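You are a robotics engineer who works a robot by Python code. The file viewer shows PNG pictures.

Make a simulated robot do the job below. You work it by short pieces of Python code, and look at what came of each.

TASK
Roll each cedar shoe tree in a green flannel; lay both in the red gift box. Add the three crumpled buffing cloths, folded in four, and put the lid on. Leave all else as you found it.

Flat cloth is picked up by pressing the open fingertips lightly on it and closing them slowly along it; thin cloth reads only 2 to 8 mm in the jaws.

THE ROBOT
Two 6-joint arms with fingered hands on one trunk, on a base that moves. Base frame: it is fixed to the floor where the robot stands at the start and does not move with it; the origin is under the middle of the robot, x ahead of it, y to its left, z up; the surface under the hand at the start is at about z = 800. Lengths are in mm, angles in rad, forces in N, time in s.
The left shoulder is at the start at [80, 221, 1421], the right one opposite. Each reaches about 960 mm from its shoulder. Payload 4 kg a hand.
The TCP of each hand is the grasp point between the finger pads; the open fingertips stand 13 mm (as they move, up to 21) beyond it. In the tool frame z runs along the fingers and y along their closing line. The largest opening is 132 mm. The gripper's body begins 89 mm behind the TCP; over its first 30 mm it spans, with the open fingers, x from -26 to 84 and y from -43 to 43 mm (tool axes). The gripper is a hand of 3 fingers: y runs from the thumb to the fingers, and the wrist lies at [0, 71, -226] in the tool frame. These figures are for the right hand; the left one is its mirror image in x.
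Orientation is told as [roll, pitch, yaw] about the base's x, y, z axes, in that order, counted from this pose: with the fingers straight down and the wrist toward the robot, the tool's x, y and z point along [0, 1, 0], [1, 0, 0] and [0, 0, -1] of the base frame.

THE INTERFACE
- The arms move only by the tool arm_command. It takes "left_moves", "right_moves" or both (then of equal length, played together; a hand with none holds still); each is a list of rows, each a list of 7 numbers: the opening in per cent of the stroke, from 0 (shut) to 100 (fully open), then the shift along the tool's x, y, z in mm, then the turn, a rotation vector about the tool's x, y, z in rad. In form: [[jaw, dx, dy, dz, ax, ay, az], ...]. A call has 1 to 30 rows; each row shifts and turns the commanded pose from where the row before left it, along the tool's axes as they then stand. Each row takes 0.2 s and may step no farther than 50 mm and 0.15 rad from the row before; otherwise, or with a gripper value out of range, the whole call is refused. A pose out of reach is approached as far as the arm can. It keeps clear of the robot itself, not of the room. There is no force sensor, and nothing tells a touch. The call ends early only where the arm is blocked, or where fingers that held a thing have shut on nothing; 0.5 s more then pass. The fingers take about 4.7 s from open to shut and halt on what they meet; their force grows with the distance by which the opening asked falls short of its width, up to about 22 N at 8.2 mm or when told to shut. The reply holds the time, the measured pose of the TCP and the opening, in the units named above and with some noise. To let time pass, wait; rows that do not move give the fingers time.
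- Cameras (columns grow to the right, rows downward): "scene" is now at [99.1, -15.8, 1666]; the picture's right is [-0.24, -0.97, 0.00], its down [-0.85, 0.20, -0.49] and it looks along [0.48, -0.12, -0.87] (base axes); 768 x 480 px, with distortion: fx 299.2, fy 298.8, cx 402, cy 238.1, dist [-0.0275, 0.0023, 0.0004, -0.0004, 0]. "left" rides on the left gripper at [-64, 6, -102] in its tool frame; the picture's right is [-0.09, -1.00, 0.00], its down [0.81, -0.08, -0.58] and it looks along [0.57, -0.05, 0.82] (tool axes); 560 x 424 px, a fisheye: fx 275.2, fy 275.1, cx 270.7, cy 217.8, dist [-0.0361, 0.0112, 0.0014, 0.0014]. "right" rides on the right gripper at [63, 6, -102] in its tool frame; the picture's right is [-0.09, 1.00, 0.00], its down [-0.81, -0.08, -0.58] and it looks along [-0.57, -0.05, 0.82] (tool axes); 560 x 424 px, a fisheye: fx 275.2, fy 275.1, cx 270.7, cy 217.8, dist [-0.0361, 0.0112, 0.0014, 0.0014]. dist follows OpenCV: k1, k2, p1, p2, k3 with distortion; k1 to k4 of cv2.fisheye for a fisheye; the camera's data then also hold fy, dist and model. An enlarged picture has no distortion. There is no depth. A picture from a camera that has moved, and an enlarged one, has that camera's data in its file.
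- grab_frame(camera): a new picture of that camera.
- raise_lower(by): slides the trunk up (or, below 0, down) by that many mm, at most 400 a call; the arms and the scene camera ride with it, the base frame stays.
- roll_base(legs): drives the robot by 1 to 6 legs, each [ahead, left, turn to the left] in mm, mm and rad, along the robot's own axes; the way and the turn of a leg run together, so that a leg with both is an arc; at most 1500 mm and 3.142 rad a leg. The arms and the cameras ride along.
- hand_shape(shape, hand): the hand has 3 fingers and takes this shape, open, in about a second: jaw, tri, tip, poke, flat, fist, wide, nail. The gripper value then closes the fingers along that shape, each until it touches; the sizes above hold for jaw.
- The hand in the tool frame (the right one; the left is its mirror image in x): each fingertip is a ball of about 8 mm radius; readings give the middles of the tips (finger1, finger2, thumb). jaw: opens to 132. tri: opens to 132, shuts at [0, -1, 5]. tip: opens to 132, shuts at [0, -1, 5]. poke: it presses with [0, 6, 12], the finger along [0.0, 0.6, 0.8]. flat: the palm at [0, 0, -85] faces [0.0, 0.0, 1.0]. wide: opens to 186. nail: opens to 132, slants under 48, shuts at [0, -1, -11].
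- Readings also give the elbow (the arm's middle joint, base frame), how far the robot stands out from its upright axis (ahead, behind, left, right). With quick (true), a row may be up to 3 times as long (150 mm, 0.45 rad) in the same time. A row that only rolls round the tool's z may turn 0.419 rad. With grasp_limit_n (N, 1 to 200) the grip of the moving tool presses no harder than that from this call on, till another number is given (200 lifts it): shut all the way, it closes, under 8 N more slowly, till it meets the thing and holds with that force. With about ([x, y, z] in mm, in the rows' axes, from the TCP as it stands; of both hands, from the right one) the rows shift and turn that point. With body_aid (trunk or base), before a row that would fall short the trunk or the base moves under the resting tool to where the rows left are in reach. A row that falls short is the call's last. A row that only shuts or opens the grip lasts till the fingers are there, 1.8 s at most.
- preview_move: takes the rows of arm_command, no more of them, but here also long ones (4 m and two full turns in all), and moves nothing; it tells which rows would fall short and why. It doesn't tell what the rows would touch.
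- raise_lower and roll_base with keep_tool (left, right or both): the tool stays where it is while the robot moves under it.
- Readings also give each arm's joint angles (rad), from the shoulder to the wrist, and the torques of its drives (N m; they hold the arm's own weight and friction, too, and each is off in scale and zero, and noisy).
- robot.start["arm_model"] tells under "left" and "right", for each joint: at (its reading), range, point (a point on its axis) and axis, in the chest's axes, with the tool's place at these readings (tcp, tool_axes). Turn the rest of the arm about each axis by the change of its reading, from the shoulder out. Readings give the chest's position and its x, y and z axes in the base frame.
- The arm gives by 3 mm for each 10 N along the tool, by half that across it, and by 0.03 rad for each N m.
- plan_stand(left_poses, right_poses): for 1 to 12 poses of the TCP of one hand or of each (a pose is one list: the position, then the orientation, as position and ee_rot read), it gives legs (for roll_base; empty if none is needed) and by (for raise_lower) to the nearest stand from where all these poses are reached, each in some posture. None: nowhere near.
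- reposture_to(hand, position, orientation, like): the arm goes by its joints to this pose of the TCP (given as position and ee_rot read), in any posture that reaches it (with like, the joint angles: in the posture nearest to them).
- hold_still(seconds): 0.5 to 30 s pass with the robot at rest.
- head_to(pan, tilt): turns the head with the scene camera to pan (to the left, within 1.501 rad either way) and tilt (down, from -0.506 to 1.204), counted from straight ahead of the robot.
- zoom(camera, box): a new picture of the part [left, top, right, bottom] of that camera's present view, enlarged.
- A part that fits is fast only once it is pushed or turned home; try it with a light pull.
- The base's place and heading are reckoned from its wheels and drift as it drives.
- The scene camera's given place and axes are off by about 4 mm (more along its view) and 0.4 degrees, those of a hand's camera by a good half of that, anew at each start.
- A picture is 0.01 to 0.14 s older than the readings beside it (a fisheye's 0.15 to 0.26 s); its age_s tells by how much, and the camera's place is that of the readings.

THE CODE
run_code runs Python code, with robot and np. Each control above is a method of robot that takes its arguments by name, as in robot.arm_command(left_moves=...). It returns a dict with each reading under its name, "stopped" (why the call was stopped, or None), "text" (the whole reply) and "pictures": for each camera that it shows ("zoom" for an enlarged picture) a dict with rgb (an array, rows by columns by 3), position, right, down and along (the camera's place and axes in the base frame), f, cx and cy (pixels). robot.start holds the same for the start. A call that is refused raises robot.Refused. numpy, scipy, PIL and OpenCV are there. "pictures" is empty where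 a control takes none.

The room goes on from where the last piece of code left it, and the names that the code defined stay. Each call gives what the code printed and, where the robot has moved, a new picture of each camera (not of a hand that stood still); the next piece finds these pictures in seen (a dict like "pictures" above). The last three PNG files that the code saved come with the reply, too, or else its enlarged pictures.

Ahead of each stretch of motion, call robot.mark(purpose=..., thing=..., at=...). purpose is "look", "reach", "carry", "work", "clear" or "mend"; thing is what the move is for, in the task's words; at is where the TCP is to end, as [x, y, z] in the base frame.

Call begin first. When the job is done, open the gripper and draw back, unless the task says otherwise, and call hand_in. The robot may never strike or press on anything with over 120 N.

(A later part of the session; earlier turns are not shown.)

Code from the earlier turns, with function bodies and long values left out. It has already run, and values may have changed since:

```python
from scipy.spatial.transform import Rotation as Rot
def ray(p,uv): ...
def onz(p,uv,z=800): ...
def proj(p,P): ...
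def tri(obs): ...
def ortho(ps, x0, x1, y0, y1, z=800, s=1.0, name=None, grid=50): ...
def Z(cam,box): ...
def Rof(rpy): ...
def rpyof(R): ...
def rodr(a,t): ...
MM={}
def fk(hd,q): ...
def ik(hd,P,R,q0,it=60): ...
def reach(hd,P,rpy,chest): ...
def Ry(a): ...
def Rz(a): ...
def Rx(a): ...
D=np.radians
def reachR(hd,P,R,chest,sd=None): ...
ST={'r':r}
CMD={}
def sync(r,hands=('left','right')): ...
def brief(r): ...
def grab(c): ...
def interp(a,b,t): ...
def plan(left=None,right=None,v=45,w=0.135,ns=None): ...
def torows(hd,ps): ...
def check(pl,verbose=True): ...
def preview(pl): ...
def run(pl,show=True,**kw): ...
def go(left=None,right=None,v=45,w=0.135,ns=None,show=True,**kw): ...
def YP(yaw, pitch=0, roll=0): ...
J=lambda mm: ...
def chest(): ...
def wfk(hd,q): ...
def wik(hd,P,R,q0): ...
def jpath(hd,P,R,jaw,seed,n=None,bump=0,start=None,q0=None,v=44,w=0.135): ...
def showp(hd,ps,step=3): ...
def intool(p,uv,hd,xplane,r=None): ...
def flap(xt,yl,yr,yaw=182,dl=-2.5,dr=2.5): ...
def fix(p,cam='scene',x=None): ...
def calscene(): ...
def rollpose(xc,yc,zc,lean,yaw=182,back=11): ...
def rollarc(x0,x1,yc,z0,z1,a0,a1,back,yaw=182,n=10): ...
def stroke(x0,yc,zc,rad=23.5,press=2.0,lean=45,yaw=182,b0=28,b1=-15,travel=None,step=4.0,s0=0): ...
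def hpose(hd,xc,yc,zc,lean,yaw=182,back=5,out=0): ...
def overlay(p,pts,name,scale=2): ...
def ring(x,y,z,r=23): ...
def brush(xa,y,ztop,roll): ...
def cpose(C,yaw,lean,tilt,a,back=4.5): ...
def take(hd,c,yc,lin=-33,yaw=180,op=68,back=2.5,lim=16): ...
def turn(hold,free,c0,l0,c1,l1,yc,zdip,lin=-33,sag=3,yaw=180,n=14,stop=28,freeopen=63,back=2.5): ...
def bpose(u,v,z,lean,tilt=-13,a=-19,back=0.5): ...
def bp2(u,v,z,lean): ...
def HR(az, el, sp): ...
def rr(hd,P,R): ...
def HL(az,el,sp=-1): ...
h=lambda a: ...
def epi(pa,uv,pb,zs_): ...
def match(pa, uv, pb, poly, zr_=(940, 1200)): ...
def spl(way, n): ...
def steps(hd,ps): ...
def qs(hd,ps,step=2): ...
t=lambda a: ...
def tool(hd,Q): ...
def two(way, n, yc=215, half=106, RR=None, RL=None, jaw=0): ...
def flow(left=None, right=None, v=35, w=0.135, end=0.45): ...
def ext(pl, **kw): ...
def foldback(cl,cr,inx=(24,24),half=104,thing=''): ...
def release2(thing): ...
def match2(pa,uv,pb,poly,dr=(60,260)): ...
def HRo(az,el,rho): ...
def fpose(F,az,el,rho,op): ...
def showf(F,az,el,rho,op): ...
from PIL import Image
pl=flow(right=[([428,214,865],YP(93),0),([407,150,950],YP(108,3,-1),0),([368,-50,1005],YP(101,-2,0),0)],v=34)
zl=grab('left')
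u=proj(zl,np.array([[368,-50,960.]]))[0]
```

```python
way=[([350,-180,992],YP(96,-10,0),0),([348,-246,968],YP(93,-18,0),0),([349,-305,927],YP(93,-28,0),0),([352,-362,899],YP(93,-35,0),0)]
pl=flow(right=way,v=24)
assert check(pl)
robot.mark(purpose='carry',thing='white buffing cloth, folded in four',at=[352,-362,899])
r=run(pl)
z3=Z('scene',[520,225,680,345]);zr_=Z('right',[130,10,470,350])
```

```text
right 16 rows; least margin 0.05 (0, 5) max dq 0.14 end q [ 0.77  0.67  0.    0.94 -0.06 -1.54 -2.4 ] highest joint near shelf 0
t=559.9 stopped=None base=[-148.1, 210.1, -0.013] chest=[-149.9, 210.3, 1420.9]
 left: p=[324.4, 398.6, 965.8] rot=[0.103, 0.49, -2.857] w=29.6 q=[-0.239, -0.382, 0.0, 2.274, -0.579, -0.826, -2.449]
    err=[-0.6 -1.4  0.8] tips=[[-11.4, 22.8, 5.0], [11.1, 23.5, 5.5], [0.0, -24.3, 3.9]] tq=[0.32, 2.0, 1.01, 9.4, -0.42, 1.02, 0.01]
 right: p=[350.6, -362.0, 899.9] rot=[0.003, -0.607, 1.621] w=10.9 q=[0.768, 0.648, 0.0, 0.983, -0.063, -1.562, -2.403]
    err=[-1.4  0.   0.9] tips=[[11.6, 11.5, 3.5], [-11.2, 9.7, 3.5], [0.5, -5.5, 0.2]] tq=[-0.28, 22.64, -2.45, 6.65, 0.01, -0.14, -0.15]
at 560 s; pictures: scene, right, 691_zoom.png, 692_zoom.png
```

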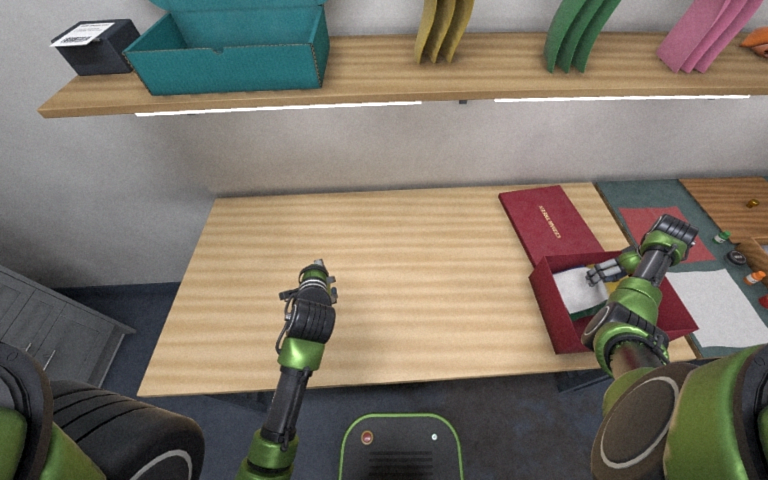

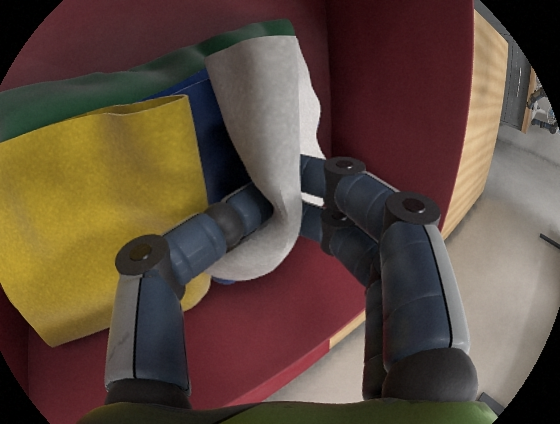

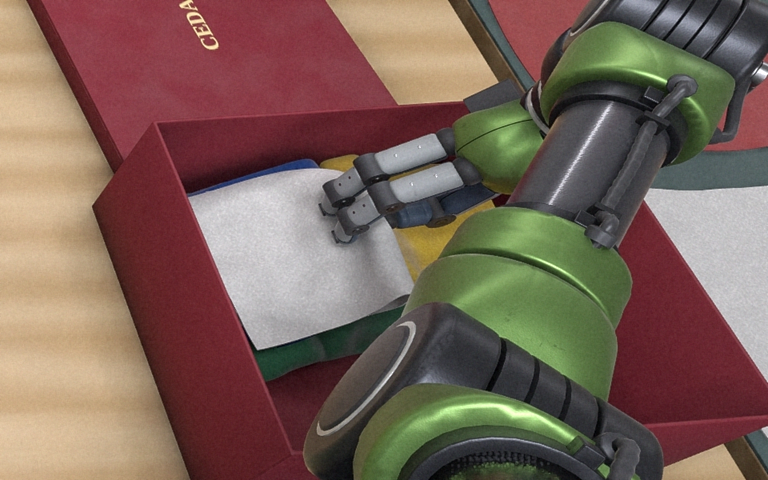

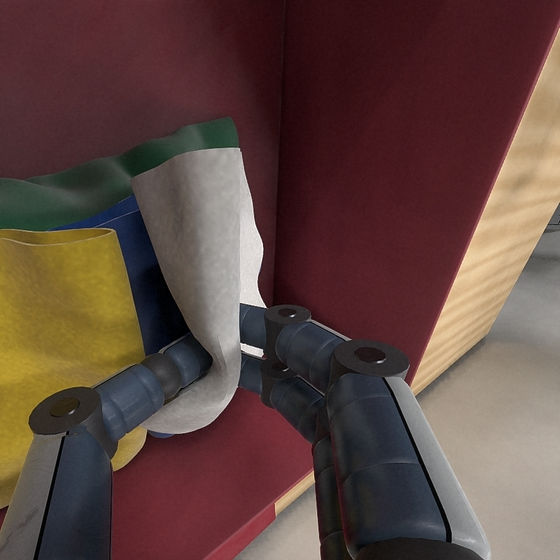

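```python
P,R,_=CMD['right']
a=plan(None,[(P+[0,-4,-2],R,J(20))],45,0.135,[1])
b=[(P-R[:,2]*22+[0,-8,-4],R,J(24)),(P-R[:,2]*50+[0,-10,-2],R,J(26))]
c=[([345,-400,1000],YP(97,-24,0),J(34)),([345,-385,1062],YP(104,-8,0),J(44))]
pl=plan(None,[(P+[0,-4,-2],R,J(20))]+b+c,45,0.135,[2,2,2,3,3])
qs('right',pl['right'],2)
assert check(pl)
robot.mark(purpose='clear',thing='white buffing cloth, folded in four',at=[345,-385,1062])
r=run(pl)
z3=Z('scene',[520,225,680,345]);zr_=Z('right',[130,10,470,350])
print(r['text'][:2500])
```

```text
right 0 [ 352. -364.  898.] [ 0.77  0.67  0.    0.94 -0.06 -1.54 -2.4 ] 0.2 wrist [ 356. -435. 1123.]
right 2 [ 352. -374.  905.] [ 0.78  0.7   0.    0.91 -0.06 -1.54 -2.41] 0.1 wrist [ 356. -446. 1130.]
right 4 [ 353. -392.  925.] [ 0.8   0.74  0.    0.88 -0.06 -1.56 -2.43] 0.2 wrist [ 357. -463. 1151.]
right 6 [ 351. -400.  959.] [ 0.79  0.72  0.    1.03 -0.1  -1.63 -2.46] 0.0 wrist [ 355. -457. 1188.]
right 8 [ 345. -400. 1000.] [ 0.77  0.66  0.    1.27 -0.18 -1.71 -2.51] 0.0 wrist [ 348. -427. 1235.]
right 10 [ 345. -390. 1041.] [ 0.71  0.59  0.    1.53 -0.28 -1.73 -2.59] 0.0 wrist [ 341. -374. 1277.]
right 11 [ 345. -385. 1062.] [ 0.68  0.56  0.    1.64 -0.33 -1.73 -2.63] 0.0 wrist [ 336. -348. 1295.]
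right 12 rows; least margin 0.27 (10, 5) max dq 0.16 end q [ 0.68  0.56  0.    1.64 -0.33 -1.73 -2.63] highest joint near shelf 0
t=562.8 stopped=None base=[-148.1, 210.1, -0.015] chest=[-150.0, 210.9, 1420.9]
 left: p=[324.4, 398.9, 965.8] rot=[0.103, 0.49, -2.857] w=29.6 q=[-0.239, -0.38, 0.0, 2.274, -0.581, -0.826, -2.449]
    err=[-0.6 -1.1  0.8] tips=[[-11.4, 22.8, 5.0], [11.1, 23.5, 5.5], [0.0, -24.3, 3.9]] tq=[0.28, 2.06, 1.0, 9.34, -0.39, 1.07, -0.04]
 right: p=[343.7, -384.3, 1063.3] rot=[0.004, -0.134, 1.81] w=43.3 q=[0.679, 0.559, 0.0, 1.655, -0.333, -1.737, -2.635]
    err=[-1.3  0.7  1.3] tips=[[11.6, 30.2, 6.0], [-12.2, 28.8, 6.6], [-0.4, -31.4, 3.0]] tq=[-0.39, 21.34, -2.56, 5.8, -0.35, 0.36, -0.16]
time_s: 562.8
left_position: [324.4, 398.9, 965.8]
left_ee_rot: [0.103, 0.49, -2.857]
left_width: 29.6
left_shape: jaw
left_fingertips: [[-11.4, 22.8, 5.0], [11.1, 23.5, 5.5], [0.0, -24.3, 3.9]]
left_joint angles: [-0.239, -0.38, 0.0, 2.274, -0.581, -0.826, -2.449]
left_joint torques: [0.28, 2.06, 1.0, 9.34, -0.39, 1.07, -0.04]
left_elbow: [-171.0, 458.0, 1059.0]
right_position: [343.7, -384.3, 1063.3]
right_ee_rot: [0.004, -0.134, 1.81]
right_width: 43.3
right_shape: jaw
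right_fingertips: [[11.6, 30.2, 6.0], [-12.2, 28.8, 6.6], [-0.4, -31.4, 3.0]]
right_joint angles: [0.679, 0.559, 0.0, 1.655, -0.333, -1.737, -2.635]
right_joint torques: [-0.39, 21.34, -2.56, 5.8, -0.35, 0.36, -0.16]
right_elbow: [104.0, -156.0, 1123.0]
right joints allow a turn about the tool's z of: [0.698, -0.349]
trunk travel left (down, up): [-674.0, 166.0]
robot x, y, heading: [-148.1, 210.1, -0.015]
stands out: [560.0, 290.0, 310.0, 670.0]
chest position: [-150.0, 210.9, 1420.9]
chest axes: [[1.0, -0.0096, -0.0017], [0.0096, 1.0, 0.0007], [0.0017, -0.0007, 1.0]]
head pan, tilt: [-0.002, 0.949]
at 563 s; pictures: scene, right, 695_zoom.png, 696_zoom.png
```

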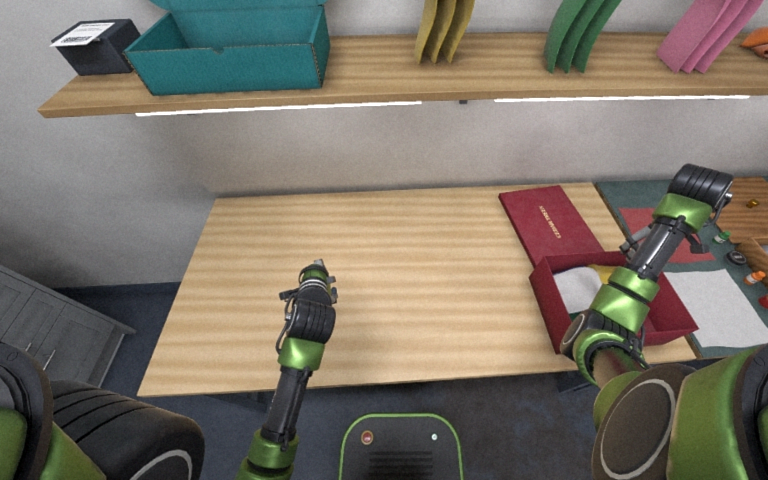

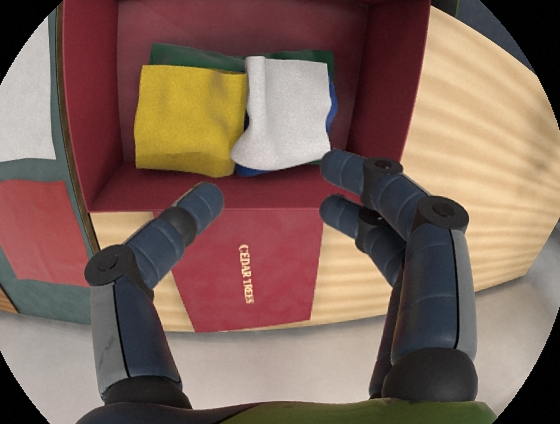

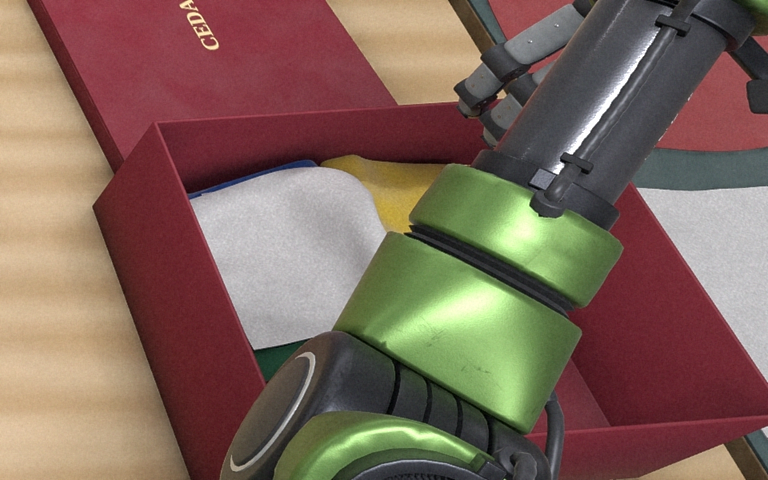

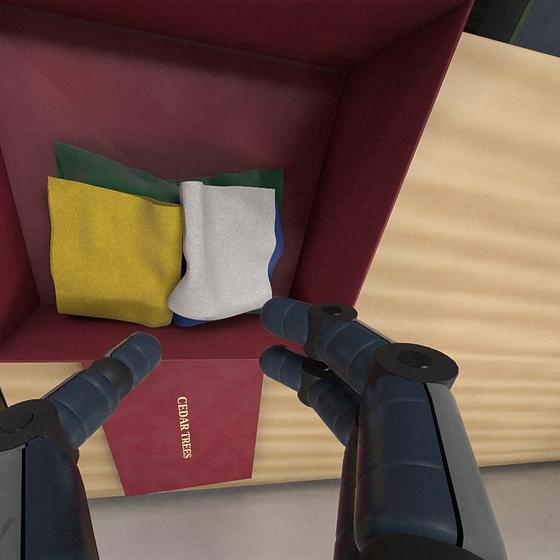

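```python
za=Z('right',[215,40,355,190])
zb=Z('right',[120,30,350,200])
ortho([zb],250,450,-560,-220,z=880,s=2.6,name='a.png')
Image.fromarray(za['rgb']).resize((1000,1000),Image.LANCZOS).save('b.png')
```

```text
at 563 s; pictures: a.png, b.png
```

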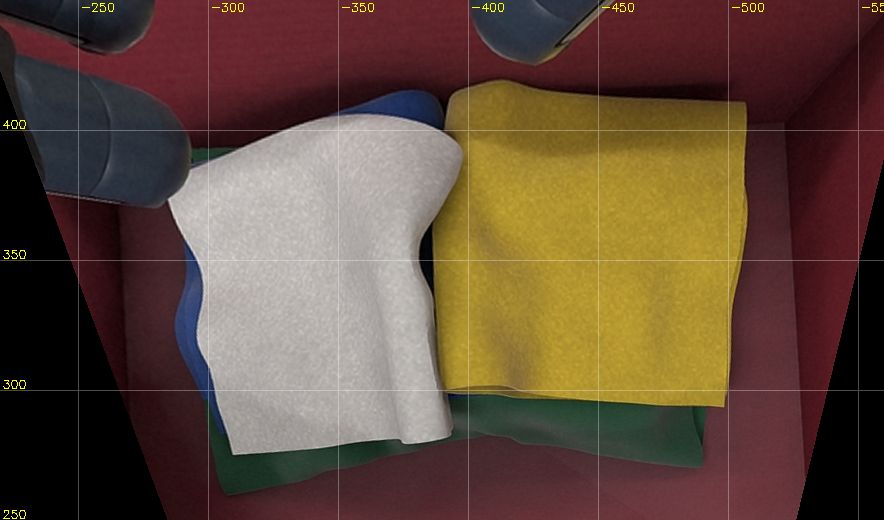

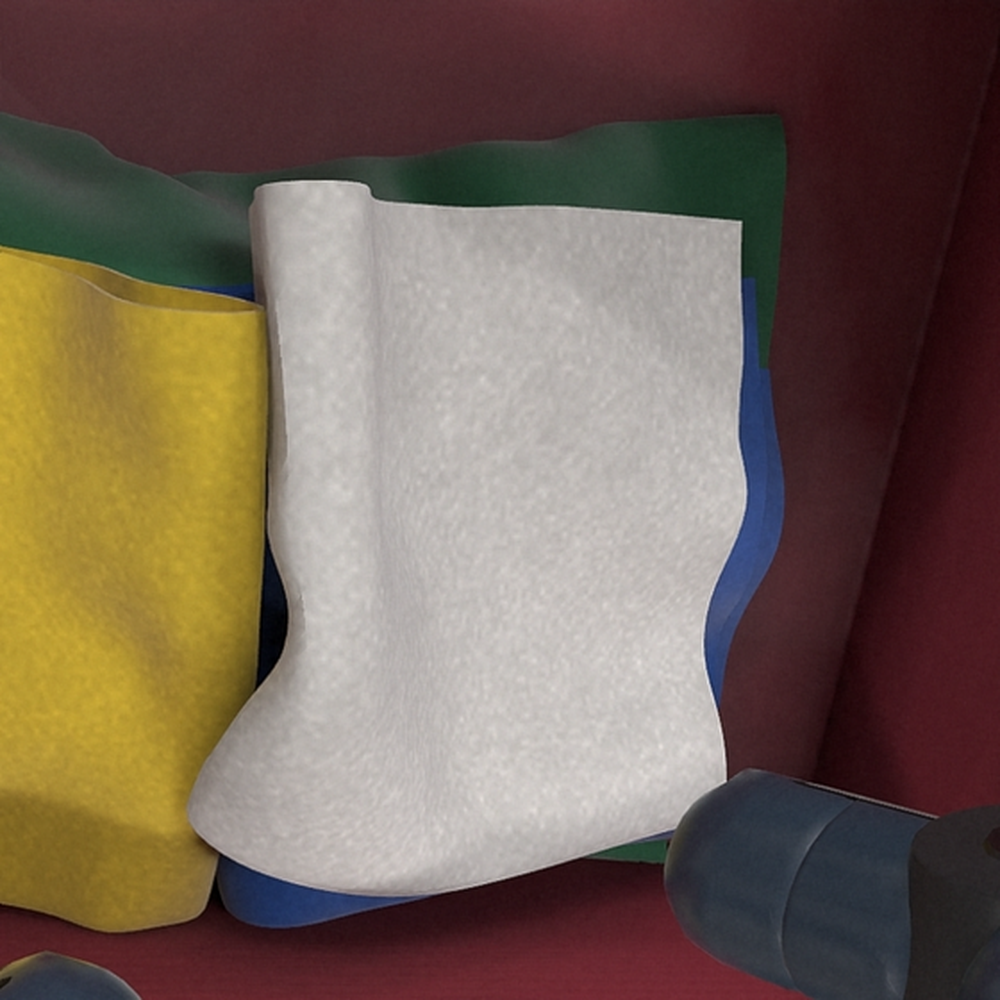

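```python
zl1=Z('scene',[485,170,625,275]); zl2=Z('right',[140,195,340,345]); zl3=Z('scene',[490,180,530,220])
```

```text
at 563 s; pictures: 700_zoom.png, 701_zoom.png, 702_zoom.png
```

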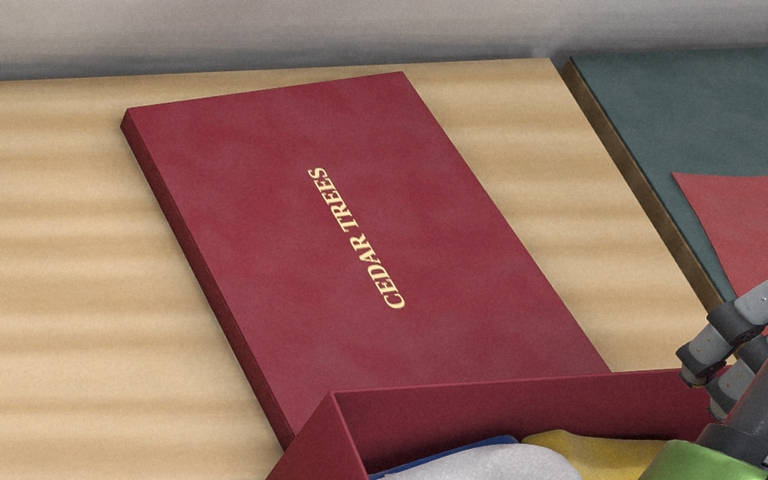

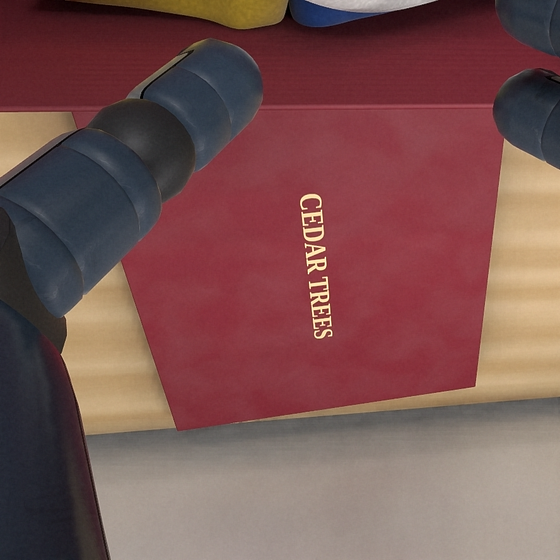

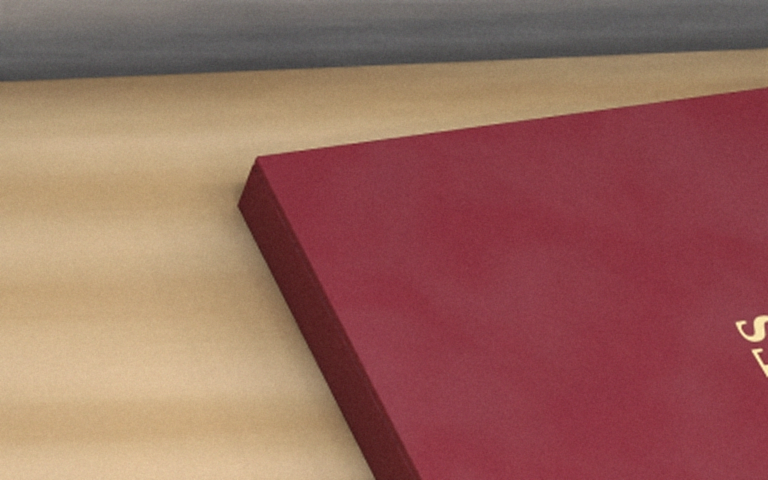

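```python
s1=fix(zl1);s3=fix(zl3)
B=onz(s3,(238,205),800);print('bottom FL',B)
for z in (815,818,820,822,825,828,830): print(z,onz(s3,(258,156),z).round(1))
print(tri([(s1,(128,108)),(zl2,(475,387))]),tri([(s1,(402,71)),(zl2,(177,430))]))
for z in (825,):
    FL=onz(zl2,(475,387),z);FR=onz(zl2,(177,430),z);L2=onz(zl2,(503,140),z);R2=onz(zl2,(72,112),z)
    print(FL,FR,np.linalg.norm(FL-FR),L2,R2,np.degrees(np.arctan2(*(FL-L2)[1::-1])),np.degrees(np.arctan2(*(FR-R2)[1::-1])))
    FL=onz(s1,(128,108),z);FR=onz(s1,(402,71),z);L2=onz(s1,(297,436),z);R2=onz(s1,(611,372),z)
    print(FL,FR,np.linalg.norm(FL-FR),L2,R2,np.degrees(np.arctan2(*(FL-L2)[1::-1])),np.degrees(np.arctan2(*(FR-R2)[1::-1])))
print('table far/right',onz(s1,(548,58),800),onz(s1,(5,82),800),onz(s1,(705,312),800), 'green table corner',onz(s1,(570,56),830))
```

```text
bottom FL [ 781.38 -194.05  800.  ]
815 [ 789.5 -198.5  815. ]
818 [ 786.6 -197.1  818. ]
820 [ 784.6 -196.1  820. ]
822 [ 782.7 -195.2  822. ]
825 [ 779.8 -193.8  825. ]
828 [ 776.9 -192.4  828. ]
830 [ 774.9 -191.4  830. ]
(array([ 781.92, -195.36,  822.34]), [0.2, 0.2]) (array([ 825.4 , -452.61,  822.97]), [1.6, 1.6])
[ 777.79 -197.03  825.  ] [ 824.97 -453.19  825.  ] 260.4669841540733 [ 512.08 -240.74  825.  ] [ 506.08 -506.14  825.  ] 9.340980593360522 9.426986859183549
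[ 779.53 -194.2   825.  ] [ 821.26 -449.37  825.  ] 258.5596092750633 [ 446.82 -248.59  825.  ] [ 498.51 -501.9   825.  ] 9.284140642001317 9.244558737644535
table far/right [ 861.56 -610.15  800.  ] [ 838.42 -100.19  800.  ] [ 570.39 -622.44  800.  ] green table corner [ 832.7  -602.95  830.  ]
at 563 s; pictures: none, as the robot has not moved
```

```python
import time
print(MM['right'])
q=np.array(ST['r']['right_joint angles']);print(fk('right',q)[2])
zf=Z('scene',[320,340,720,480])
ps=fix(grab('scene'))
for z in (200,300,400): print(z,onz(ps,(402,414),z).round(),onz(ps,(340,470),z).round(),onz(ps,(463,470),z).round())
print('edge',onz(ps,(400,383),800).round(),onz(ps,(690,358),800).round(),onz(ps,(140,396),800).round())
```

```text
{'at': array([ 0.74,  1.27,  0.  ,  0.24, -0.5 , -2.01, -0.84]), 'rng': array([[-1.87,  1.87],
       [-1.15,  2.16],
       [ 0.  ,  0.  ],
       [ 0.03,  2.57],
       [-2.86,  2.86],
       [-2.01,  2.01],
       [-3.  ,  3.  ]]), 'pt': array([[  76.3, -220.8,  103.9],
       [  76.5, -220.8,    0.3],
       [ 156.2, -293.1,  -32.5],
       [ 350.2, -469.4,  -72.7],
       [ 429.4, -541.4, -116.9],
       [ 601.2, -697.6, -130.4],
       [ 556.6, -697.7, -184.3]]), 'ax': array([[ 0.  ,  0.  , -1.  ],
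       [-0.67, -0.74, -0.  ],
       [ 0.  ,  0.  ,  0.  ],
       [-0.67, -0.74, -0.  ],
       [ 0.74, -0.67, -0.06],
       [-0.57, -0.67,  0.47],
       [-0.64, -0.  , -0.77]]), 'tcp': array([ 532. , -698.1, -356.5]), 'R': array([[-0.  ,  1.  ,  0.01],
       [ 1.  ,  0.  , -0.  ],
       [-0.  ,  0.01, -1.  ]])}
[[  76.3  -220.8   103.9 ]
 [  76.5  -220.8     0.3 ]
 [ 257.1  -365.88 -296.99]
 [ 342.81 -435.19 -261.49]
 [ 487.3  -552.07 -121.65]
 [ 496.54 -588.34 -180.75]]
200 [ 84. 203. 200.] [-107.  450.  200.] [-115.  -34.  200.]
300 [ 76. 203. 300.] [-102.  434.  300.] [-110.  -18.  300.]
400 [ 67. 203. 400.] [-98. 417. 400.] [-106.   -2.  400.]
edge [105. 208. 800.] [ 147. -623.  800.] [ 78. 900. 800.]
at 563 s; pictures: 703_zoom.png
```

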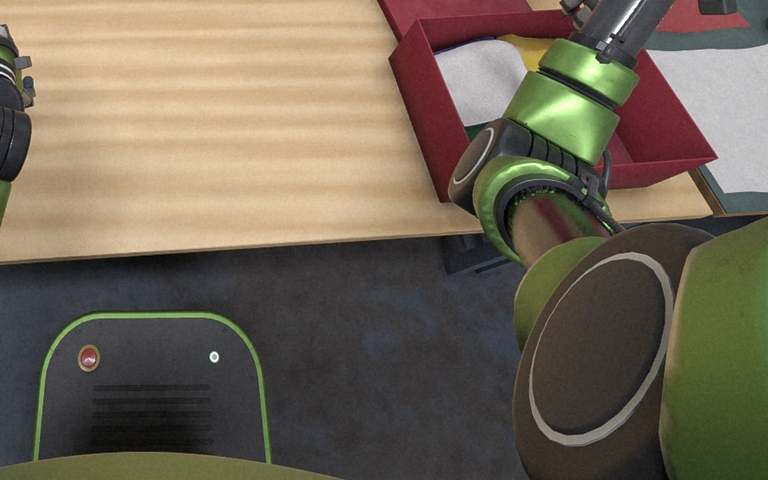

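```python
zf=Z('scene',[540,350,620,410]);sf=fix(zf)
im=np.clip(zf['rgb'].astype(float)*2.6,0,255).astype(np.uint8);Image.fromarray(im).save('a.png')
for uv in [(559,392),(557,372),(600,385),(660,367)]:
    print(uv,[onz(ps,uv,z).round().tolist() for z in (0,40,300,700)])
print(robot.plan_stand(left_poses=[[613,-210,815,0,0.2,0.16]],right_poses=[[655,-490,815,0,0.2,0.16]]))
```

```text
(559, 392) [[181.0, -599.0, 0.0], [175.0, -579.0, 40.0], [140.0, -454.0, 300.0], [86.0, -262.0, 700.0]]
(557, 372) [[276.0, -618.0, 0.0], [268.0, -598.0, 40.0], [219.0, -470.0, 300.0], [142.0, -273.0, 700.0]]
(600, 385) [[207.0, -824.0, 0.0], [201.0, -799.0, 40.0], [161.0, -639.0, 300.0], [101.0, -393.0, 700.0]]
(660, 367) [[283.0, -1188.0, 0.0], [276.0, -1155.0, 40.0], [225.0, -938.0, 300.0], [146.0, -605.0, 700.0]]
{'stopped': None, 'text': 'legs: None\nby: None', 'legs': None, 'by': None, 'pictures': {}}
at 563 s; pictures: scene, a.png
```

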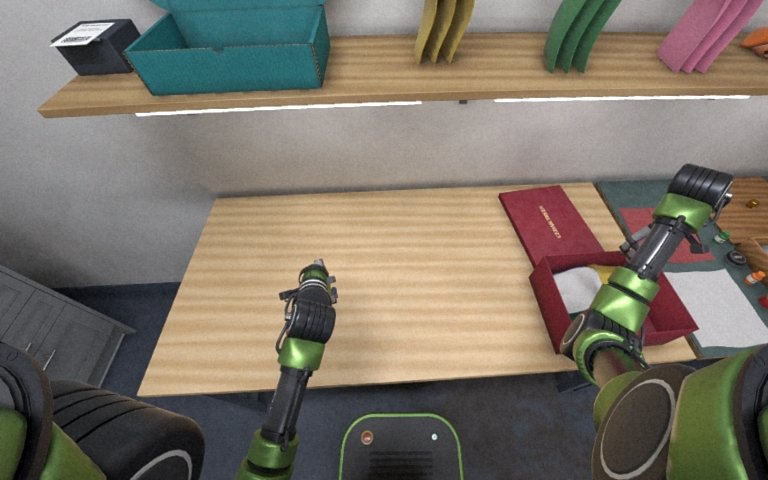

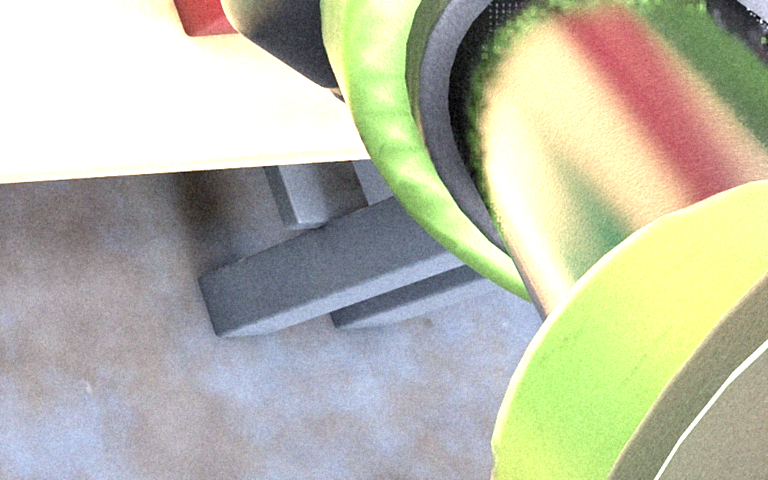

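```python
t0=time.time();print(reachR('right',np.array([343.7,-384.3,1063.3]),YP(104,-8,0),np.array([-150,210.9,1420.9])));print(time.time()-t0)
for k in ('left','right'):
    m=MM[k];print(k,m['ax'].round(3),m['pt'].round(1),m['at'])
    p,R,pts,axs=fk(k,np.zeros(7));print('zero',p.round(1),R.round(3),pts.round(1),axs.round(3))
```

```text
[(array([ 0.69,  0.56,  0.  ,  1.65, -0.33, -1.73, -2.64]), np.float64(0.27462862331543425))]
0.03021383285522461
left [[-0.    0.    1.  ]
 [ 0.92 -0.39  0.  ]
 [ 0.    0.    0.  ]
 [ 0.92 -0.39  0.  ]
 [-0.38 -0.92 -0.1 ]
 [ 0.74 -0.24 -0.62]
 [ 0.64  0.    0.77]] [[  76.3  220.9  103.9]
 [  76.5  220.9    0.3]
 [  99.   274.3  -96.1]
 [ 164.1  428.8 -301.6]
 [ 207.5  532.8 -328.6]
 [ 296.6  746.4 -305.7]
 [ 251.9  746.3 -359.5]] [ 1.18  0.54  0.    1.13 -0.68 -1.9  -1.32]
zero [ 169.6  221.  -934.7] [[ 0.    0.76  0.65]
 [ 1.   -0.    0.  ]
 [ 0.    0.65 -0.76]] [[  76.3  220.9  103.9]
 [  76.5  221.     0.3]
 [ 115.4  220.9 -374.6]
 [  77.7  221.  -484.2]
 [  78.3  221.  -716.7]
 [  78.4  221.  -786.7]] [[-0.  0.  1.]
 [-0. -1. -0.]
 [-0. -1. -0.]
 [-0. -0.  1.]
 [-0. -1. -0.]
 [-0. -0.  1.]]
right [[ 0.    0.   -1.  ]
 [-0.67 -0.74 -0.  ]
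 [ 0.    0.    0.  ]
 [-0.67 -0.74 -0.  ]
 [ 0.74 -0.67 -0.06]
 [-0.57 -0.67  0.47]
 [-0.64 -0.   -0.77]] [[  76.3 -220.8  103.9]
 [  76.5 -220.8    0.3]
 [ 156.2 -293.1  -32.5]
 [ 350.2 -469.4  -72.7]
 [ 429.4 -541.4 -116.9]
 [ 601.2 -697.6 -130.4]
 [ 556.6 -697.7 -184.3]] [ 0.74  1.27  0.    0.24 -0.5  -2.01 -0.84]
zero [ 169.8 -220.9 -934.7] [[-0.    0.76  0.65]
 [ 1.    0.   -0.  ]
 [-0.    0.65 -0.76]] [[  76.3 -220.8  103.9]
 [  76.5 -220.8    0.3]
 [ 115.4 -220.8 -374.6]
 [  77.8 -220.9 -484.1]
 [  78.4 -220.9 -716.7]
 [  78.5 -220.9 -786.6]] [[ 0.  0. -1.]
 [ 0. -1.  0.]
 [ 0. -1.  0.]
 [ 0. -0. -1.]
 [ 0. -1.  0.]
 [ 0. -0. -1.]]
at 563 s; pictures: none, as the robot has not moved
```

```python
RNG=MM['right']['rng'];R00=fk('right',np.zeros(7))[1]
def aik(hd,P,R,base,tz,br=-1):
    # P (N,3), R (N,3,3); base (x,y,psi); tz (N,) chest height; br: sign of j6
    s=1 if hd=='left' else -1
    Cb=Rz(base[2]);W=P+R@np.array([0,71.,-226.])
    ch=np.stack([np.full(len(P),base[0]),np.full(len(P),base[1]),tz],1)
    d=(W-ch)@Cb-np.array([76.5,s*220.9,0.3])
    az=np.arctan2(d[:,1],d[:,0]);r=np.hypot(d[:,0],d[:,1]);L=np.hypot(r,d[:,2])
    l1,l2,f1,f2=376.9,344.1,0.1034,-0.1077
    c=np.clip((L**2-l1**2-l2**2)/(2*l1*l2),-1,1);b=np.arccos(c);q4=b+f1-f2
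    th=np.arctan2(r,-d[:,2])-np.arctan2(l2*np.sin(b),l1+l2*np.cos(b));q2=th-f1
    Rp=(Rot.from_rotvec(np.outer(az+base[2],[0,0,1]))*Rot.from_rotvec(np.outer(q2+q4,[0,-1,0]))).as_matrix()
    M=np.einsum('nji,njk->nik',Rp,R@R00.T)
    be=np.arccos(np.clip(M[:,2,2],-1,1));al=np.arctan2(M[:,1,2],M[:,0,2]);ga=np.arctan2(M[:,2,1],-M[:,2,0])
    if br>0: be=-be;al=al+np.pi;ga=ga+np.pi
    wr=lambda a:(a+np.pi)%(2*np.pi)-np.pi
    q=np.stack([s*az,q2,0*az,q4,s*wr(al),-be,s*wr(ga)],1)
    S=ch+np.array([76.5,s*220.9,0.3])@Cb.T
    E=S+np.stack([l1*np.sin(th)*np.cos(az+base[2]),l1*np.sin(th)*np.sin(az+base[2]),-l1*np.cos(th)],1)
    mg=np.minimum(q-RNG[:,0],RNG[:,1]-q);mg[:,2]=9
    mg[:,3]=np.minimum(mg[:,3],(l1+l2-L)/100)
    return q,mg,S,E,W
print(aik('right',np.array([[343.7,-384.3,1063.3]]),YP(104,-8,0)[None],(-150,210.9,-0.01),np.array([1421.]))[0])
print(aik('left',np.array([[324.4,398.9,965.8]]),YP(196,28,6)[None],(-150,210.9,-0.01),np.array([1421.]))[0])
LW,LL,LH=259.,341.,23.
def gripopts(hd):
    s=1 if hd=='left' else -1;O=[]
    def lean(lam,kap): return Rx(D(-s*lam))@Ry(D(-kap))   # wrist outward by lam, toward lid's -X by kap
    for xg in (0,-35,-70):
        for lam in (5,15,25):
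            for nm,y0 in (('S1o',180),('S1i',0)):
                w=58;xs=(1 if hd=='left' else -1)*(1 if nm=='S1o' else -1)
                R=lean(lam,0)@YP(y0-xs*np.degrees(np.arctan2(12,2*w)))
                c=R@np.array([xs*6,0,5.]);O.append(((nm,xg,lam,0,0),np.array([xg,s*(LW/2+8),13.])-c,R))
    for xg in (0,-35,-70):
        for lam in (10,20,30):
            for kap in (-15,0,15,30):
                for dy in (-30,0,30):
                    R=lean(lam,kap)@YP(-s*90+dy);O.append((('S2t',xg,lam,kap,dy),np.array([xg,s*(LW/2+8),13.])-R@np.array([0,-50,4.]),R))
            if lam>10:
                for kap in (-10,0,10):
                    R=lean(lam,kap)@YP(s*90);O.append((('S2f',xg,lam,kap,0),np.array([xg,s*(LW/2+8),13.])-R@np.array([0,45,5.]),R))
    return O
C0=np.array([634,-350.5,800.]);C1=np.array([302.7,-392.7,913.])
def lidpath(y1,n=7):
    ps=[(C0,9.3,0),(C0+[-5,0,150],9.3,1)]
    for f in np.linspace(0,1,n)[1:]: ps.append((np.r_[(C0+(C1-C0)*f)[:2],950],9.3+(y1-9.3)*f,1))
    ps.append((C1,y1,1));return ps
GO={h_:gripopts(h_) for h_ in ('left','right')};print([len(v) for v in GO.values()])
PRE={}
for y1 in (93.3,-86.7):
    lp=lidpath(y1);Rl=np.array([Rz(D(p[1])) for p in lp]);Cl=np.array([p[0] for p in lp]);fz=np.array([p[2] for p in lp])
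    for hd in GO:
        P=np.concatenate([Cl+Rl@o[1] for o in GO[hd]]);R=np.concatenate([Rl@o[2] for o in GO[hd]]);PRE[y1,hd]=(P,R,np.tile(fz,len(GO[hd])),len(lp))
t0=time.time();res=[]
for y1 in (93.3,-86.7):
  for bx,by in [(-140,y) for y in (-550,-450,-350,-250,-150,-50)]+[(-60,y) for y in (-220,-130,-40)]:
    for psi in (-25,-12,0,12,25):
      for z0,z1 in ((1421,1421),(1330,1421),(1330,1520),(1250,1421),(1250,1520),(1421,1560)):
        out={}
        for hd in GO:
            P,R,fz,n=PRE[y1,hd];best=[]
            for br in (-1,1):
                q,mg,S,E,W=aik(hd,P,R,(bx,by,D(psi)),z0+(z1-z0)*fz,br)
                q=q.reshape(-1,n,7);m=mg.reshape(-1,n*7).min(1)
                m=np.where(np.abs(np.diff(q,axis=1)).max((1,2))>1.3,-1,m)
                m=np.minimum(m,np.abs(q[:,:,5]).min(1)-0.15)
                E=E.reshape(-1,n,3);W=W.reshape(-1,n,3);S=S.reshape(-1,n,3)
                for i in np.where(m>0.05)[0]: best.append((m[i],i,br,S[i],E[i],W[i],P.reshape(-1,n,3)[i]))
            out[hd]=best
        if out['left'] and out['right']: res.append((y1,bx,by,psi,z0,z1,out))
print(len(res),time.time()-t0)
```

```text
[[ 0.68  0.56 -0.    1.64 -0.33 -1.73 -2.63]]
[[-0.23 -0.38 -0.    2.27 -0.57 -0.82 -2.46]]
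[144, 144]
98 4.247875452041626
at 563 s; pictures: none, as the robot has not moved
```

```python
def samp(S,E,W,P):
    t=np.linspace(0,1,6)[None,:,None]
    pts=np.concatenate([S[:,None]+(E-S)[:,None]*t,E[:,None]+(W-E)[:,None]*t,W[:,None]+(P-W)[:,None]*t],1)
    return pts
RAD=np.r_[np.full(6,70),[70,62,55,50,50,65],[65,55,55,60,55,40]]
rank=[]
for y1,bx,by,psi,z0,z1,out in res:
    L=sorted(out['left'],key=lambda a:-a[0])[:25];Rr=sorted(out['right'],key=lambda a:-a[0])[:25]
    for a in L:
        pa=samp(*a[3:])
        for b in Rr:
            oa,ob=GO['left'][a[1]][0],GO['right'][b[1]][0]
            if oa[0]=='S2t' and ob[0]=='S2t': pen=1
            else: pen=0
            if oa[1]!=ob[1]: continue
            if oa[1]!=0 and not (oa[0][:2]=='S1' or ob[0][:2]=='S1'): continue
            pb=samp(*b[3:]);cl=(np.linalg.norm(pa[:,:,None]-pb[:,None],axis=3)-RAD[:,None]-RAD[None]).min()
            ez=min(a[4][:,2].min(),b[4][:,2].min())
            rank.append((min(a[0],b[0],cl/200),pen,y1,bx,by,psi,z0,z1,oa,a[2],round(a[0],2),ob,b[2],round(b[0],2),round(cl),round(ez)))
rank.sort(key=lambda a:-a[0])
seenk={}
for r_ in rank:
    k=(r_[2],r_[8][0],r_[11][0],r_[8][1])
    seenk[k]=seenk.get(k,0)+1
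    if seenk[k]<=3 and r_[0]>0: print(round(r_[0],2),r_[1:])
```

```text
0.26 (1, -86.7, -60, -220, 0, 1421, 1560, ('S2t', 0, 30, 30, 0), -1, np.float64(0.62), ('S2t', 0, 30, 30, -30), -1, np.float64(0.26), 98, 1101)
0.26 (1, -86.7, -60, -220, 0, 1421, 1560, ('S2t', 0, 30, 30, 30), -1, np.float64(0.5), ('S2t', 0, 30, 30, -30), -1, np.float64(0.26), 80, 1121)
0.26 (1, -86.7, -60, -220, 0, 1421, 1560, ('S2t', 0, 30, 15, 0), -1, np.float64(0.42), ('S2t', 0, 30, 30, -30), -1, np.float64(0.26), 75, 1131)
at 563 s; pictures: none, as the robot has not moved
```

```python
def gripopts(hd):
    s=1 if hd=='left' else -1;O=[]
    def lean(lam,kap): return Rx(D(-s*lam))@Ry(D(-kap))
    for xg in (0,-35,-70):
        for lam in (0,12,25):
            for nm,y0 in (('S1o',180),('S1i',0)):
                w=58;xs=(1 if hd=='left' else -1)*(1 if nm=='S1o' else -1)
                R=lean(lam,0)@YP(y0-xs*np.degrees(np.arctan2(12,2*w)))
                c=R@np.array([xs*6,0,5.]);O.append(((nm,xg,lam,0,0),np.array([xg,s*(LW/2+8),14.])-c,R))
    for xg in (0,-35,-70):
        for lam in (10,20,30):
            for kap in (-15,0,15,30):
                for dy in (-40,0,40):
                    R=lean(lam,kap)@YP(-s*90+dy);O.append((('S2t',xg,lam,kap,dy),np.array([xg,s*(LW/2+8),13.])-R@np.array([0,-50,4.]),R))
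            if lam>10:
                for kap in (-10,0,10,20):
                    R=lean(lam,kap)@YP(s*90);O.append((('S2f',xg,lam,kap,0),np.array([xg,s*(LW/2+8),14.])-R@np.array([0,45,5.]),R))
    # corner V grips: left far-left, right near-right
    cn=np.array([s*LL/2,s*LW/2,13.]);b=np.array([s,s,0])/np.sqrt(2)
    for nm,y0 in (('Vo',135),('Vi',-45)):
        for dy in (-20,0,20):
            for lam in (-15,0,15,25):
                ax=np.cross([0,0,1],b);R=Rot.from_rotvec(ax*D(lam)).as_matrix()@YP(y0+dy)
                O.append(((nm,99,lam,0,dy),cn-b*35-R@np.array([0,0,5.]),R))
    return O
GO={h_:gripopts(h_) for h_ in ('left','right')}
def evalpose(hd,cs,yw,base,tz,idx=None):
    G=GO[hd] if idx is None else [GO[hd][i] for i in idx]
    Rl=Rz(D(yw));P=cs+np.array([o[1] for o in G])@Rl.T;R=Rl@np.array([o[2] for o in G]);o=[]
    for br in (-1,1):
        q,mg,S,E,W=aik(hd,P,R,(base[0],base[1],D(base[2])),np.full(len(P),float(tz)),br)
        m=np.minimum(mg.min(1),np.abs(q[:,5])-0.15);m=np.minimum(m,(E[:,2]-1000)/200)
        o.append((q,m,S,E,W,P))
    return o
STA=[(bx,by,psi) for bx,by in [(-140,y) for y in (-550,-450,-350,-280)]+[(x,y) for x in (-100,-40) for y in (-220,-130,-40,50)] for psi in (-30,-20,-10,0,10,20)]
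STB=[(bx,by,psi) for bx in (-140,-220,-300) for by in (-750,-650,-550,-450,-350,-250,-150,-50,50) for psi in (-40,-30,-15,0,15,30,40)]+[(-60,by,psi) for by in (-220,-130,-40) for psi in (-30,-15,0)]
EA={(b,tz):{hd:evalpose(hd,C0,9.3,b,tz) for hd in GO} for b in STA for tz in (1250,1330,1421)}
EB={(y1,b,tz):{hd:evalpose(hd,C1,y1,b,tz) for hd in GO} for y1 in (93.3,-86.7) for b in STB for tz in (1421,1560)}
for hd in GO:
    print(hd)
    for i,o in enumerate(GO[hd]):
        if o[0][0][:2] in('S1','Vo','Vi') and o[0][1] in (0,-70,99) and o[0][4]==0:
            print(o[0],[sum(e[hd][br][1][i]>0.12 for e in EA.values()) for br in (0,1)],[[sum(e[hd][br][1][i]>0.12 for k,e in EB.items() if k[0]==y1) for br in (0,1)] for y1 in (93.3,-86.7)])
```

```text
left
('S1o', 0, 0, 0, 0) [np.int64(50), np.int64(29)] [[np.int64(102), np.int64(101)], [np.int64(127), np.int64(127)]]
('S1i', 0, 0, 0, 0) [np.int64(0), np.int64(0)] [[np.int64(243), np.int64(182)], [np.int64(67), np.int64(66)]]
('S1o', 0, 12, 0, 0) [np.int64(56), np.int64(14)] [[np.int64(126), np.int64(123)], [np.int64(77), np.int64(77)]]
('S1i', 0, 12, 0, 0) [np.int64(2), np.int64(2)] [[np.int64(256), np.int64(152)], [np.int64(34), np.int64(34)]]
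('S1o', 0, 25, 0, 0) [np.int64(51), np.int64(21)] [[np.int64(141), np.int64(136)], [np.int64(33), np.int64(33)]]
('S1i', 0, 25, 0, 0) [np.int64(3), np.int64(3)] [[np.int64(248), np.int64(178)], [np.int64(7), np.int64(7)]]
('S1o', -70, 0, 0, 0) [np.int64(64), np.int64(40)] [[np.int64(74), np.int64(74)], [np.int64(131), np.int64(131)]]
('S1i', -70, 0, 0, 0) [np.int64(0), np.int64(0)] [[np.int64(237), np.int64(177)], [np.int64(79), np.int64(79)]]
('S1o', -70, 12, 0, 0) [np.int64(61), np.int64(25)] [[np.int64(99), np.int64(98)], [np.int64(81), np.int64(81)]]
('S1i', -70, 12, 0, 0) [np.int64(10), np.int64(10)] [[np.int64(244), np.int64(142)], [np.int64(43), np.int64(43)]]
('S1o', -70, 25, 0, 0) [np.int64(63), np.int64(23)] [[np.int64(122), np.int64(118)], [np.int64(41), np.int64(41)]]
('S1i', -70, 25, 0, 0) [np.int64(14), np.int64(14)] [[np.int64(243), np.int64(165)], [np.int64(16), np.int64(16)]]
('Vo', 99, -15, 0, 0) [np.int64(16), np.int64(2)] [[np.int64(197), np.int64(203)], [np.int64(99), np.int64(99)]]
('Vo', 99, 0, 0, 0) [np.int64(12), np.int64(2)] [[np.int64(245), np.int64(196)], [np.int64(43), np.int64(42)]]
('Vo', 99, 15, 0, 0) [np.int64(6), np.int64(7)] [[np.int64(272), np.int64(203)], [np.int64(10), np.int64(10)]]
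('Vo', 99, 25, 0, 0) [np.int64(5), np.int64(5)] [[np.int64(282), np.int64(234)], [np.int64(2), np.int64(2)]]
('Vi', 99, -15, 0, 0) [np.int64(0), np.int64(0)] [[np.int64(66), np.int64(66)], [np.int64(172), np.int64(153)]]
('Vi', 99, 0, 0, 0) [np.int64(0), np.int64(0)] [[np.int64(120), np.int64(120)], [np.int64(131), np.int64(131)]]
('Vi', 99, 15, 0, 0) [np.int64(0), np.int64(0)] [[np.int64(169), np.int64(169)], [np.int64(86), np.int64(86)]]
('Vi', 99, 25, 0, 0) [np.int64(0), np.int64(0)] [[np.int64(193), np.int64(192)], [np.int64(58), np.int64(58)]]
right
('S1o', 0, 0, 0, 0) [np.int64(45), np.int64(23)] [[np.int64(105), np.int64(105)], [np.int64(175), np.int64(168)]]
('S1i', 0, 0, 0, 0) [np.int64(0), np.int64(0)] [[np.int64(104), np.int64(104)], [np.int64(246), np.int64(208)]]
('S1o', 0, 12, 0, 0) [np.int64(37), np.int64(36)] [[np.int64(58), np.int64(58)], [np.int64(191), np.int64(169)]]
('S1i', 0, 12, 0, 0) [np.int64(0), np.int64(0)] [[np.int64(59), np.int64(59)], [np.int64(264), np.int64(176)]]
('S1o', 0, 25, 0, 0) [np.int64(23), np.int64(25)] [[np.int64(16), np.int64(16)], [np.int64(205), np.int64(176)]]
('S1i', 0, 25, 0, 0) [np.int64(0), np.int64(0)] [[np.int64(22), np.int64(22)], [np.int64(269), np.int64(168)]]
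('S1o', -70, 0, 0, 0) [np.int64(62), np.int64(36)] [[np.int64(99), np.int64(99)], [np.int64(137), np.int64(134)]]
('S1i', -70, 0, 0, 0) [np.int64(0), np.int64(0)] [[np.int64(115), np.int64(115)], [np.int64(252), np.int64(200)]]
('S1o', -70, 12, 0, 0) [np.int64(56), np.int64(54)] [[np.int64(53), np.int64(53)], [np.int64(161), np.int64(152)]]
('S1i', -70, 12, 0, 0) [np.int64(0), np.int64(0)] [[np.int64(69), np.int64(69)], [np.int64(276), np.int64(173)]]
('S1o', -70, 25, 0, 0) [np.int64(42), np.int64(47)] [[np.int64(16), np.int64(16)], [np.int64(178), np.int64(162)]]
('S1i', -70, 25, 0, 0) [np.int64(0), np.int64(0)] [[np.int64(24), np.int64(24)], [np.int64(271), np.int64(169)]]
('Vo', 99, -15, 0, 0) [np.int64(68), np.int64(70)] [[np.int64(257), np.int64(158)], [np.int64(2), np.int64(1)]]
('Vo', 99, 0, 0, 0) [np.int64(63), np.int64(38)] [[np.int64(226), np.int64(176)], [np.int64(10), np.int64(10)]]
('Vo', 99, 15, 0, 0) [np.int64(53), np.int64(17)] [[np.int64(172), np.int64(177)], [np.int64(24), np.int64(24)]]
('Vo', 99, 25, 0, 0) [np.int64(49), np.int64(32)] [[np.int64(127), np.int64(133)], [np.int64(31), np.int64(30)]]
('Vi', 99, -15, 0, 0) [np.int64(0), np.int64(0)] [[np.int64(93), np.int64(93)], [np.int64(216), np.int64(193)]]
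('Vi', 99, 0, 0, 0) [np.int64(2), np.int64(2)] [[np.int64(45), np.int64(45)], [np.int64(220), np.int64(122)]]
('Vi', 99, 15, 0, 0) [np.int64(9), np.int64(9)] [[np.int64(14), np.int64(14)], [np.int64(209), np.int64(139)]]
('Vi', 99, 25, 0, 0) [np.int64(13), np.int64(13)] [[np.int64(2), np.int64(2)], [np.int64(203), np.int64(179)]]
at 563 s; pictures: none, as the robot has not moved
```

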